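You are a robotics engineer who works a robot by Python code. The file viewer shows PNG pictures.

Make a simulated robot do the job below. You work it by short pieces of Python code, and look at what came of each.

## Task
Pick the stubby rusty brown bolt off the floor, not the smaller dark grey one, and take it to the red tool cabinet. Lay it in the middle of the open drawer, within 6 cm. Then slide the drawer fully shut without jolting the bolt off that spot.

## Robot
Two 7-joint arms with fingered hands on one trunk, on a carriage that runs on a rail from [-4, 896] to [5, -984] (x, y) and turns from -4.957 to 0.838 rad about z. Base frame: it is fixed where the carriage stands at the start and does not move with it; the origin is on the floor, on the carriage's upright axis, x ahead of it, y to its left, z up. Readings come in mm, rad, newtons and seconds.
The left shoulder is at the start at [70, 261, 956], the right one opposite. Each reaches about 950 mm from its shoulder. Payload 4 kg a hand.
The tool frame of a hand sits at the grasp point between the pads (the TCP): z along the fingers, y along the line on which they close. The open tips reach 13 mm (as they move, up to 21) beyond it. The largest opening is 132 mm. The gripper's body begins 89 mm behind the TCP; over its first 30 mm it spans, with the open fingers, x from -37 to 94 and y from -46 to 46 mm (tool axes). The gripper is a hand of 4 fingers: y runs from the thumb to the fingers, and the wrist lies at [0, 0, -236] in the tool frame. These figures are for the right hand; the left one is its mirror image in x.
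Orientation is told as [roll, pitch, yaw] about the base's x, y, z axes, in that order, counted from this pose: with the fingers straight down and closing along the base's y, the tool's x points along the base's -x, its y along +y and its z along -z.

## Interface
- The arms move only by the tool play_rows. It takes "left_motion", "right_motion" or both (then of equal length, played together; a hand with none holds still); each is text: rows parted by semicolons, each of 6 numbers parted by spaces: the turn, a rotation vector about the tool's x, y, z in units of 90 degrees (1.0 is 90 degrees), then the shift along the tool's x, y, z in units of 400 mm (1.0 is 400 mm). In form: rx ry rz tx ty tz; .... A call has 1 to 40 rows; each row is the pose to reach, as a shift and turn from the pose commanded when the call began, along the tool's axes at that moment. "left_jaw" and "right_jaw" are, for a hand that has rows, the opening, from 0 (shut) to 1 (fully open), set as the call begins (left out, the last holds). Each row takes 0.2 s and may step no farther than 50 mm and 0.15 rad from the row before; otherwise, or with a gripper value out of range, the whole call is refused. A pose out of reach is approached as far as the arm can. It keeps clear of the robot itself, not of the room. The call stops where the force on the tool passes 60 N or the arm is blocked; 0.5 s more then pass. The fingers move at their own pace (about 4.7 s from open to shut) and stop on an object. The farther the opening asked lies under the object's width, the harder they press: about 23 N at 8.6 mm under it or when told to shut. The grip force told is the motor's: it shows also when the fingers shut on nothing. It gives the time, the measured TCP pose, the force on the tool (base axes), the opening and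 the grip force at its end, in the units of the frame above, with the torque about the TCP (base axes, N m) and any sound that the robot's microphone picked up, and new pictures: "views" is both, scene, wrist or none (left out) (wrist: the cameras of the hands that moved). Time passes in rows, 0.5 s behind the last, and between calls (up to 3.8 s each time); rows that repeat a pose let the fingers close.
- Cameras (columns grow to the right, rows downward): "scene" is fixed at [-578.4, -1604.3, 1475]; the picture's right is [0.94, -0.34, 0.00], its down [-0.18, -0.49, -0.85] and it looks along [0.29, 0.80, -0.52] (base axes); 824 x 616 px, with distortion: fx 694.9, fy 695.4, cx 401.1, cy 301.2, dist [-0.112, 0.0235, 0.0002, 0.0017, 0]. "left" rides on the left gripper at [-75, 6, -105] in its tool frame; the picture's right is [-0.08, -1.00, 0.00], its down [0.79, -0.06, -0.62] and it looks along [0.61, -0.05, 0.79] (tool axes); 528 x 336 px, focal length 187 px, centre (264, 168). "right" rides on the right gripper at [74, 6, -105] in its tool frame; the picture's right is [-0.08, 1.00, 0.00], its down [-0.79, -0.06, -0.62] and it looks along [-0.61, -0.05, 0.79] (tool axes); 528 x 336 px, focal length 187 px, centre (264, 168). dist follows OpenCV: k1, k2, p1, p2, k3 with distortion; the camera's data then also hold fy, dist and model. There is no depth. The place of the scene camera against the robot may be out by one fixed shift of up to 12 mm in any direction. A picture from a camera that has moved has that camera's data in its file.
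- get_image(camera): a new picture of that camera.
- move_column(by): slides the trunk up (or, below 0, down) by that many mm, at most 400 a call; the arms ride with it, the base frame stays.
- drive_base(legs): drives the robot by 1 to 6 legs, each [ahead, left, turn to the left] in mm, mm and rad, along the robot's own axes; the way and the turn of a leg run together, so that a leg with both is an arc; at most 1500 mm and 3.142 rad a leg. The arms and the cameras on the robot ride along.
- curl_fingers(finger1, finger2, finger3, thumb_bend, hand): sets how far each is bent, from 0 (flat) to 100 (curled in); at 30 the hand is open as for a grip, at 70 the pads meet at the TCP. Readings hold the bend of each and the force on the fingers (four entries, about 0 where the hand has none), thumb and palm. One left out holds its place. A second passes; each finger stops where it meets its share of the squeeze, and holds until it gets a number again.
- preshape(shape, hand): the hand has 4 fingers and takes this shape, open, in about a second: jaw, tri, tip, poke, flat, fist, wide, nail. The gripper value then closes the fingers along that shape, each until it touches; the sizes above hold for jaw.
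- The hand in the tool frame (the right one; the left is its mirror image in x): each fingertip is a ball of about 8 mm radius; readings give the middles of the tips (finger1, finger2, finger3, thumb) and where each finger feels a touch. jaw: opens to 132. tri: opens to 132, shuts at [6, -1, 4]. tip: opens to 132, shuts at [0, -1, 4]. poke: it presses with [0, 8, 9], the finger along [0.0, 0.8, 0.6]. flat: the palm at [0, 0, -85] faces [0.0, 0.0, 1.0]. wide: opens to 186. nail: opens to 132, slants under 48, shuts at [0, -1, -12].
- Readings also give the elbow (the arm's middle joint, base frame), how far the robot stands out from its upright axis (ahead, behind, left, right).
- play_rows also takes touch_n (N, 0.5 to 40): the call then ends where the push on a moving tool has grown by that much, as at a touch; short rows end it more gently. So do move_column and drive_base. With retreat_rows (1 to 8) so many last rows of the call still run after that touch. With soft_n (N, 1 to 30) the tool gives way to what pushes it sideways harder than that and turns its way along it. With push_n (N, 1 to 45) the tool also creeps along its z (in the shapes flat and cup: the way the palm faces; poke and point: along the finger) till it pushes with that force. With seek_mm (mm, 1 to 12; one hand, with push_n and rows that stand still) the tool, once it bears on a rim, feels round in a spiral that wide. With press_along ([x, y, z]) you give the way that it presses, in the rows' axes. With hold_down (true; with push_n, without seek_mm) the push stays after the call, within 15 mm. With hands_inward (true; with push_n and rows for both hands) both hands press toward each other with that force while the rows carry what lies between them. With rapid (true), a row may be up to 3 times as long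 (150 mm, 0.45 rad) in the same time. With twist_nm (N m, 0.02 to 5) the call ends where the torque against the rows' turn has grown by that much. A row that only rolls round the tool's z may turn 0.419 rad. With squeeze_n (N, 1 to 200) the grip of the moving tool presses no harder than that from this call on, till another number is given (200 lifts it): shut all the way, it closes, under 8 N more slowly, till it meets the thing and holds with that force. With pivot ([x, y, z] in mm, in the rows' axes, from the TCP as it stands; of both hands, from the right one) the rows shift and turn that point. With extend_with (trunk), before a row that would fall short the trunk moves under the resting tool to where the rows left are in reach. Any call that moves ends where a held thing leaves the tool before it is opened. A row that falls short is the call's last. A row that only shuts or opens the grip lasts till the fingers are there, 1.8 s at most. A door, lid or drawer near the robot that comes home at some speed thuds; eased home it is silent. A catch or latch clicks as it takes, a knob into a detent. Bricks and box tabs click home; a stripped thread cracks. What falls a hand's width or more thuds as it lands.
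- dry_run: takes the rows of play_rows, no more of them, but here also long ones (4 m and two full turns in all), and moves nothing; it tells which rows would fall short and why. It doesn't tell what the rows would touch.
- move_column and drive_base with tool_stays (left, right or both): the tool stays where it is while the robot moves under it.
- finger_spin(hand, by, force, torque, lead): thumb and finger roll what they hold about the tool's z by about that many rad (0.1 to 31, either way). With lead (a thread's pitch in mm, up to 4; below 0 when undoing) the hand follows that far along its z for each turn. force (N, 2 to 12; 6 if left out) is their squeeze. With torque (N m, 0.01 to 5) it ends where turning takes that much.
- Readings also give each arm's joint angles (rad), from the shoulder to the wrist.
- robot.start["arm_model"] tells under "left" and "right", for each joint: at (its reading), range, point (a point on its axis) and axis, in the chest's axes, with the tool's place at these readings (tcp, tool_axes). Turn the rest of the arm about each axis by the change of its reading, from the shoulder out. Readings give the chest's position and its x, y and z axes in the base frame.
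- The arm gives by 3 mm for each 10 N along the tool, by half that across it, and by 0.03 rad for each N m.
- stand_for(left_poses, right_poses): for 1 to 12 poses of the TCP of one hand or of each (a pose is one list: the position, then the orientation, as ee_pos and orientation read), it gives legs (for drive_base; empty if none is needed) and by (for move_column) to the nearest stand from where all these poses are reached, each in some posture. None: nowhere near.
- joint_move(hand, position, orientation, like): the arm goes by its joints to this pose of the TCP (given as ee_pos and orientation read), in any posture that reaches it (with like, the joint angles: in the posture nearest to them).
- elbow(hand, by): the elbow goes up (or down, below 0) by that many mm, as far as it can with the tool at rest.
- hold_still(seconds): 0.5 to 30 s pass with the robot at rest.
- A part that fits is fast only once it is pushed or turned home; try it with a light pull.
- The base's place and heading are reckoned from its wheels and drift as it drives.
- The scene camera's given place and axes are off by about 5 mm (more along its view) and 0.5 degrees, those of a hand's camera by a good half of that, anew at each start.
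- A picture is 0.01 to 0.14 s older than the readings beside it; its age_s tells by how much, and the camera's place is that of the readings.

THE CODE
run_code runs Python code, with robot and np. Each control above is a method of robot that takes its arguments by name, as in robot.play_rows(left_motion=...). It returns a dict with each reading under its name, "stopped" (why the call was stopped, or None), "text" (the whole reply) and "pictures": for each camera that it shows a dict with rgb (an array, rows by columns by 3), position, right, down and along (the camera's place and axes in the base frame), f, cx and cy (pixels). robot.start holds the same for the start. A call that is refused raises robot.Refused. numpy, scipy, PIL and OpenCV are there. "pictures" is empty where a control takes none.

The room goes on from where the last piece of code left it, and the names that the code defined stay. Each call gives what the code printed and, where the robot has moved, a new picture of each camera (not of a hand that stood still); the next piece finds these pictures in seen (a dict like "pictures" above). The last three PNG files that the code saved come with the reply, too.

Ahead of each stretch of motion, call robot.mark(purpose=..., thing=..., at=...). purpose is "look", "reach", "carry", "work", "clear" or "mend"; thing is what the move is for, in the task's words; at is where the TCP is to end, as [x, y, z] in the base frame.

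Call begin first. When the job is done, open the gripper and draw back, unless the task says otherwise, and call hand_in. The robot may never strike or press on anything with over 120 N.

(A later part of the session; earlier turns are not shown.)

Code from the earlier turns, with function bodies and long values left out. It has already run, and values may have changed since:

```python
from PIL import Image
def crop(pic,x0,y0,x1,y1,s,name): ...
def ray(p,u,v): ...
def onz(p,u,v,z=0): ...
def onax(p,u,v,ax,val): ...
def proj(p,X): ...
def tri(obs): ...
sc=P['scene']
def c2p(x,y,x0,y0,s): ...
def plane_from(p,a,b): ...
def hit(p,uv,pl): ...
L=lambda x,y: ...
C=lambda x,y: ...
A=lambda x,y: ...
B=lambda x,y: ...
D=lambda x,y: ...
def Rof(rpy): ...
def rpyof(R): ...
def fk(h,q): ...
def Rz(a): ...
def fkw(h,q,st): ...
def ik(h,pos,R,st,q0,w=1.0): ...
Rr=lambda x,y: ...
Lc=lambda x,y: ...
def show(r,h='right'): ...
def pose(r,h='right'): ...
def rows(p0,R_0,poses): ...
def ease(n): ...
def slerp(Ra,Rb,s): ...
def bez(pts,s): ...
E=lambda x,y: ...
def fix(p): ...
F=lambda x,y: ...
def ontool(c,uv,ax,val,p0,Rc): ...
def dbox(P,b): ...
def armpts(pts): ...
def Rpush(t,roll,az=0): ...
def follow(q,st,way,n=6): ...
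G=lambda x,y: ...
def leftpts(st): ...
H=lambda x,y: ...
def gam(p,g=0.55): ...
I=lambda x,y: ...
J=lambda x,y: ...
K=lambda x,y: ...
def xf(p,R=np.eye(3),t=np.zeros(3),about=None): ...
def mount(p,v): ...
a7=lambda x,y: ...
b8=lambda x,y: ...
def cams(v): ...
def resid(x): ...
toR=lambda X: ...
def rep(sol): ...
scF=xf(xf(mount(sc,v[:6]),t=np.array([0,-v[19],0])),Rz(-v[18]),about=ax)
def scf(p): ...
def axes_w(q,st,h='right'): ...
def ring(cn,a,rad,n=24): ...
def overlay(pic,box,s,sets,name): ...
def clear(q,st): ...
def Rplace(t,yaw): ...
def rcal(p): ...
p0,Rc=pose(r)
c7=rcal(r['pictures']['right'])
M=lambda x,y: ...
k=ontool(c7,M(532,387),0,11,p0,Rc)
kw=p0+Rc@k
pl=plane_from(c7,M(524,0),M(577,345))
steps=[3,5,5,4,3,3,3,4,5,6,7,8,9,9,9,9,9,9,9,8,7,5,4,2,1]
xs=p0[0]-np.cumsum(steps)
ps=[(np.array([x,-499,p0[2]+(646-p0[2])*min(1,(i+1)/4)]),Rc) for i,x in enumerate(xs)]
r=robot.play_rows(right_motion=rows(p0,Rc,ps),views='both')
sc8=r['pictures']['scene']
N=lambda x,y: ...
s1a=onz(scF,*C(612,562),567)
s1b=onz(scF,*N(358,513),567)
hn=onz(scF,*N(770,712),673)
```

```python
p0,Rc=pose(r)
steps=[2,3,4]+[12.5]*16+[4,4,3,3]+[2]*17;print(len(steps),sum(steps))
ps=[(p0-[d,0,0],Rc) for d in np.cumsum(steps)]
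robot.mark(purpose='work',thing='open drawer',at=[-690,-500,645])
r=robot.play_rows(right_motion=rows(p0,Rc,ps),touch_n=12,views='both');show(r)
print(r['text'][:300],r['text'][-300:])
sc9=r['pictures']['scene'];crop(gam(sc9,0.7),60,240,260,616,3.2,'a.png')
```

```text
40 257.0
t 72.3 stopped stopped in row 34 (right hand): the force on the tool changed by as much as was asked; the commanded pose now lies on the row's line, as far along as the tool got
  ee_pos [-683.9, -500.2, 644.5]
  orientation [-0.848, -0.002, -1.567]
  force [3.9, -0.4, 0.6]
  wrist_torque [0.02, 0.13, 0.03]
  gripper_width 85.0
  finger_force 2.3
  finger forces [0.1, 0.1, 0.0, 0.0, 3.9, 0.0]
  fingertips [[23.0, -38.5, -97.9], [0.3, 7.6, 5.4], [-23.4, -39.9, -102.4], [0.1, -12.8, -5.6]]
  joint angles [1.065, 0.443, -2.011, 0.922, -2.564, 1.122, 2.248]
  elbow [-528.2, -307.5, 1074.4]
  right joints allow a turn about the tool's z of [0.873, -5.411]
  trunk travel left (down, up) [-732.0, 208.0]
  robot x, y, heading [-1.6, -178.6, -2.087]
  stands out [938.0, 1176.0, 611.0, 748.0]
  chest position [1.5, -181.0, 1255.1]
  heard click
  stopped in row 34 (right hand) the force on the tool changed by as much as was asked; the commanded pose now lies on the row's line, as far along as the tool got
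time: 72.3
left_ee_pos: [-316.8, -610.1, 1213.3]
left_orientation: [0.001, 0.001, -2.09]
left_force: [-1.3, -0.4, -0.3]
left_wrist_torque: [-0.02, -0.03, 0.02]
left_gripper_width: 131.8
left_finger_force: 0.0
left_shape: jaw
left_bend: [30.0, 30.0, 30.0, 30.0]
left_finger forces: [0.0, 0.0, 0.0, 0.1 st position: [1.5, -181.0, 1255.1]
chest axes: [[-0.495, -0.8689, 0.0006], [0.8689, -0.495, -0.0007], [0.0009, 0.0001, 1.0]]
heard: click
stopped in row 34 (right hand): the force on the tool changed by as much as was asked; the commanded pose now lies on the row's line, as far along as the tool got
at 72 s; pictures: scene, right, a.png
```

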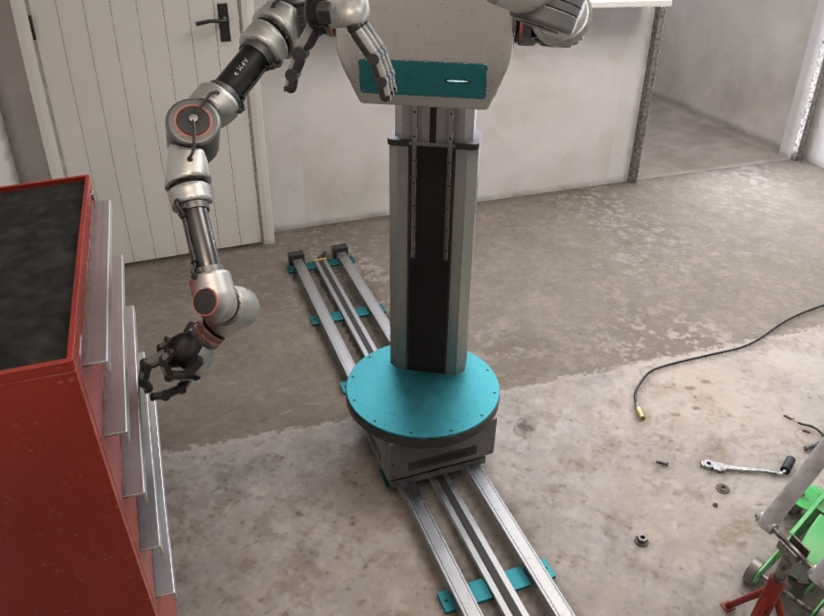

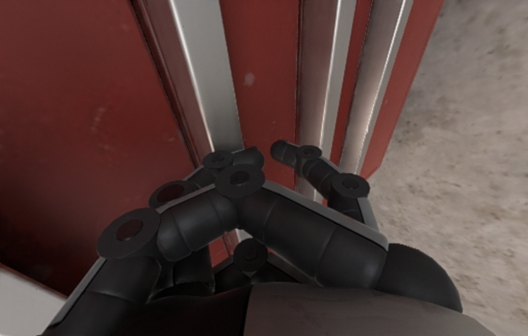

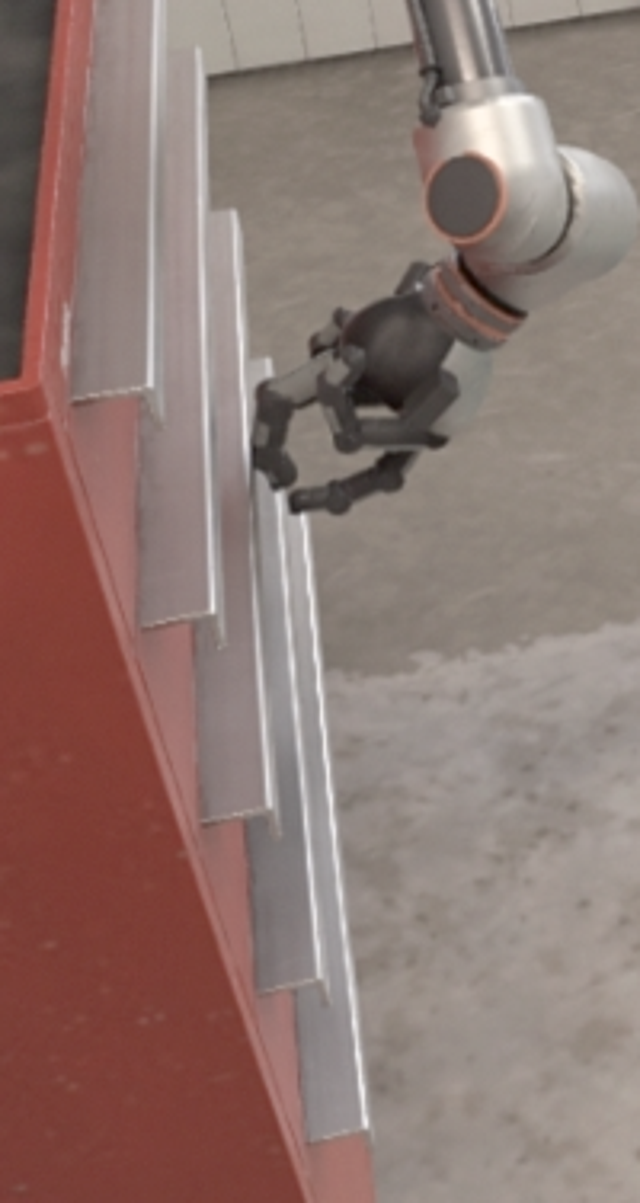

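```python
O=lambda x,y:c2p(x,y,60,240,3.2)
hs=np.array([onax(scF,*O(*uv),1,-789) for uv in [(150,387),(212,613),(270,810),(320,980),(363,1131)]]);print(hs)
assert abs(hs[2,0]-hs[[0,1,3,4],0].mean())<2
p0,Rc=pose(r)
tgt=p0+[215,0,70]
ps=[(bez([p0,p0+[120,0,5],tgt],s),Rc) for s in [0.08,0.22,0.39,0.56,0.71,0.83,0.92,0.97,1.0]]
robot.mark(purpose='clear',thing='drawer',at=tgt.tolist())
r=robot.play_rows(right_motion=rows(p0,Rc,ps),right_jaw=1,views='both');show(r);print(r['right_shape'],r['right_bend'])
crop(gam(r['pictures']['scene'],0.7),60,240,260,616,3.2,'a.png')
```

```text
[[-704.578 -789.     923.073]
 [-704.569 -789.     797.06 ]
 [-703.711 -789.     670.212]
 [-703.629 -789.     544.857]
 [-704.866 -789.     418.286]]
t 74.6 stopped None
  ee_pos [-470.3, -498.2, 717.6]
  orientation [-0.842, 0.001, -1.567]
  force [0.0, 0.6, 0.3]
  wrist_torque [0.0, 0.01, 0.04]
  gripper_width 0.0
  finger_force 0.0
  finger forces [0.0, 0.0, 0.0, 0.1, 0.0, 0.0]
  fingertips [[23.0, -38.5, -97.9], [0.0, -14.9, -85.1], [-23.4, -39.9, -102.4], [0.1, -7.0, -7.2]]
  joint angles [1.141, 0.325, -2.009, 1.466, -2.513, 1.676, 2.541]
  elbow [-502.4, -349.6, 1091.8]
  right joints allow a turn about the tool's z of [0.698, -5.76]
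  trunk travel left (down, up) [-732.0, 208.0]
  robot x, y, heading [-1.6, -178.6, -2.087]
  stands out [938.0, 1176.0, 611.0, 748.0]
  chest position [0.5, -181.0, 1255.0]
fist [100.0, 100.0, 100.0, 69.0]
at 75 s; pictures: scene, right, a.png
```

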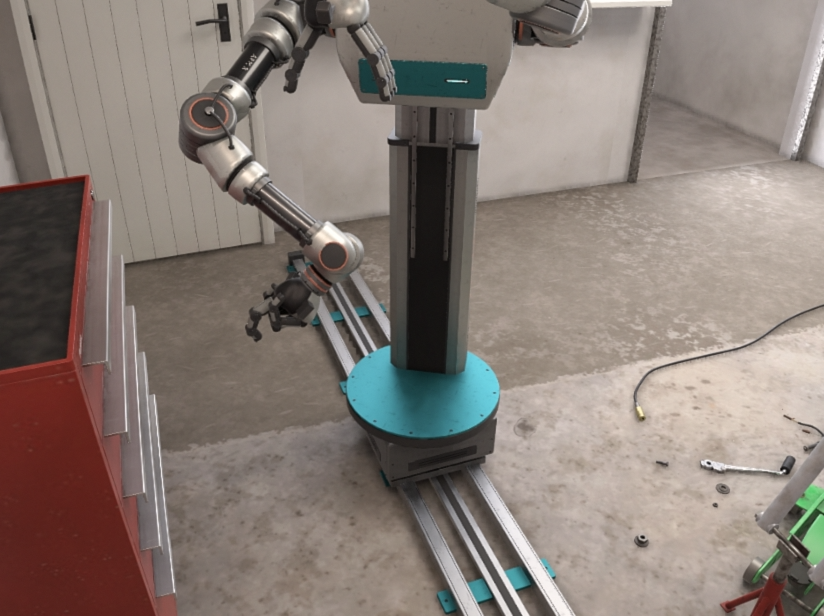

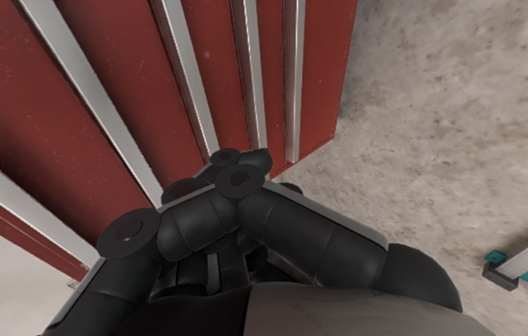

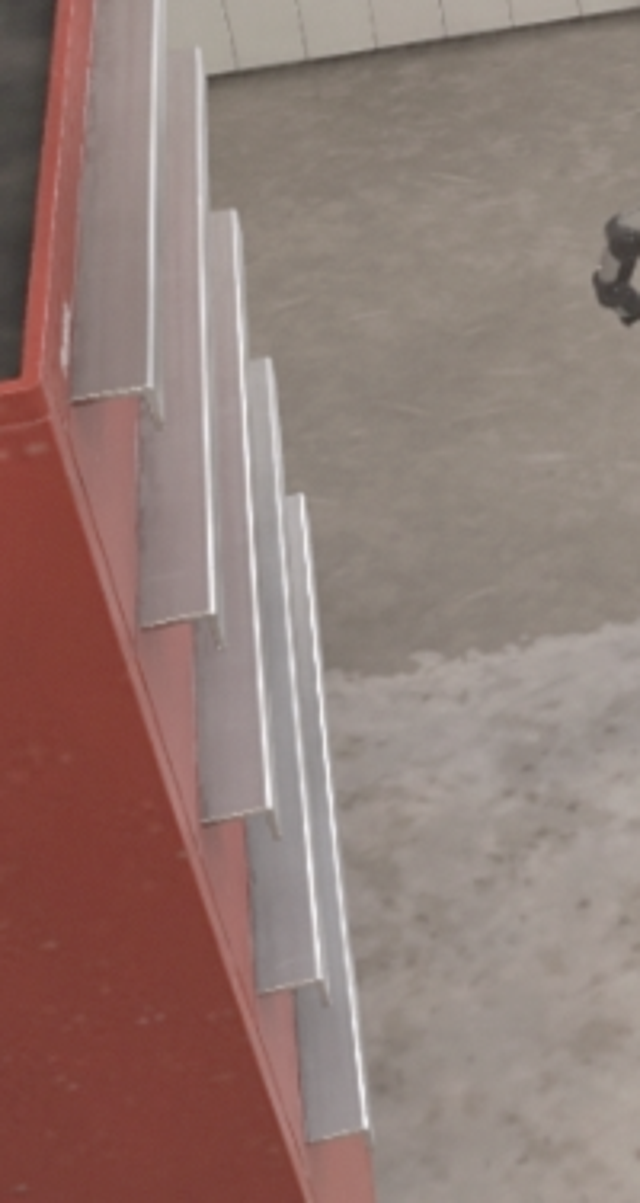

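```python
r=robot.preshape(shape='jaw',hand='right');print(r['right_gripper_width'],r['right_bend'],r['stopped'])
e=robot.get_image(camera='scene')['pictures']['scene']
both=np.vstack([sc['rgb'][400:570,600:824],e['rgb'][400:570,600:824]])
Image.fromarray(both).resize((224*4,340*4),Image.BICUBIC).save('a.png')
```

```text
130.0 [37.0, 37.0, 37.0, 28.0] None
at 75 s; pictures: scene, right, a.png
```

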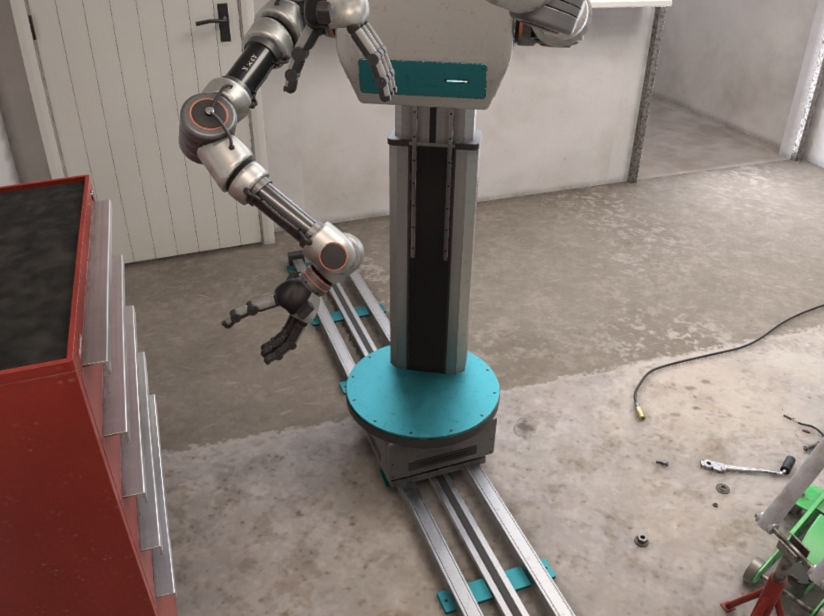

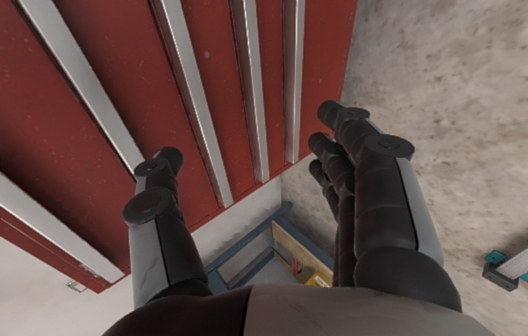

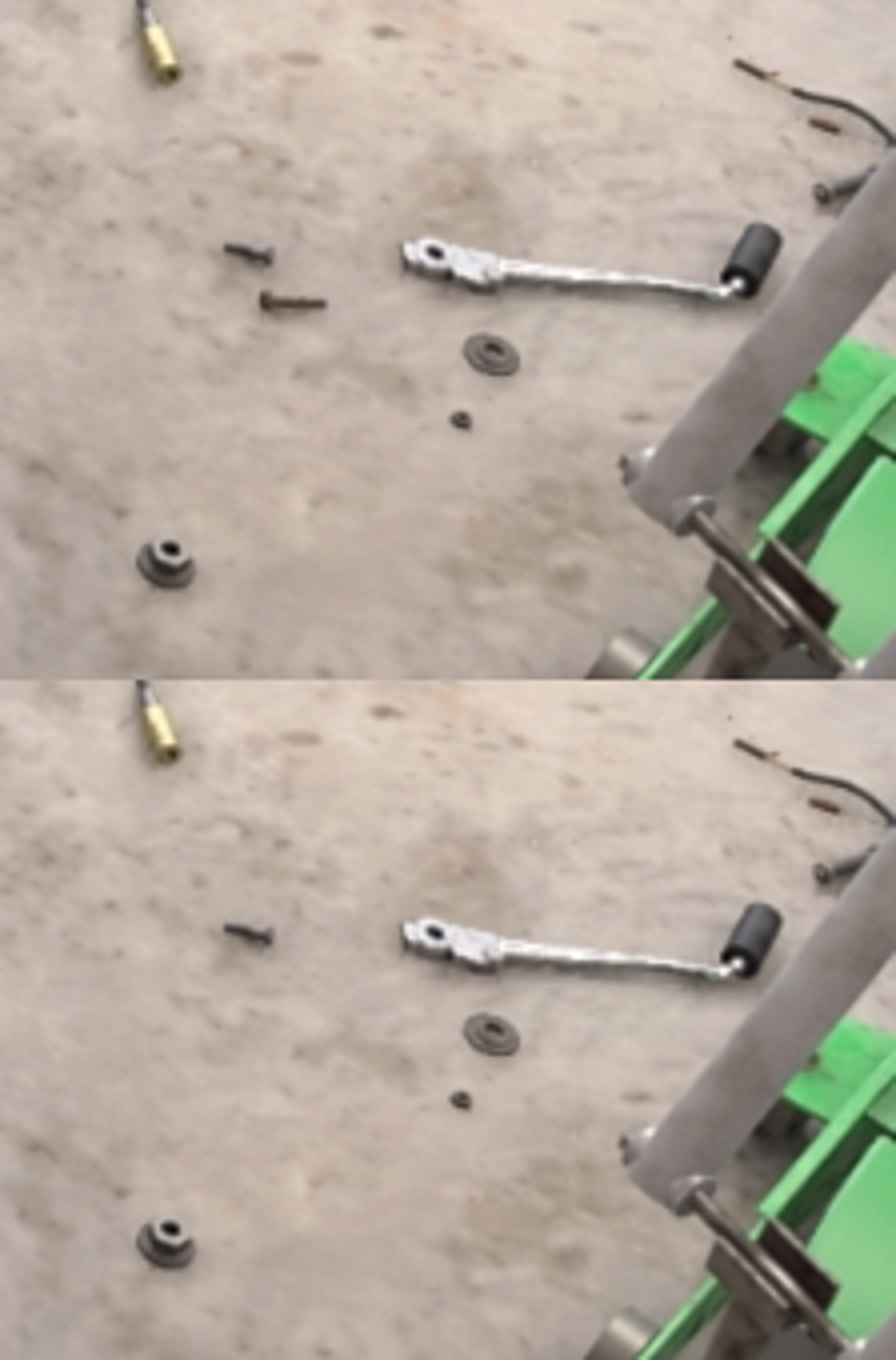

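Request:
hand_in()

```text
Handed in.
```

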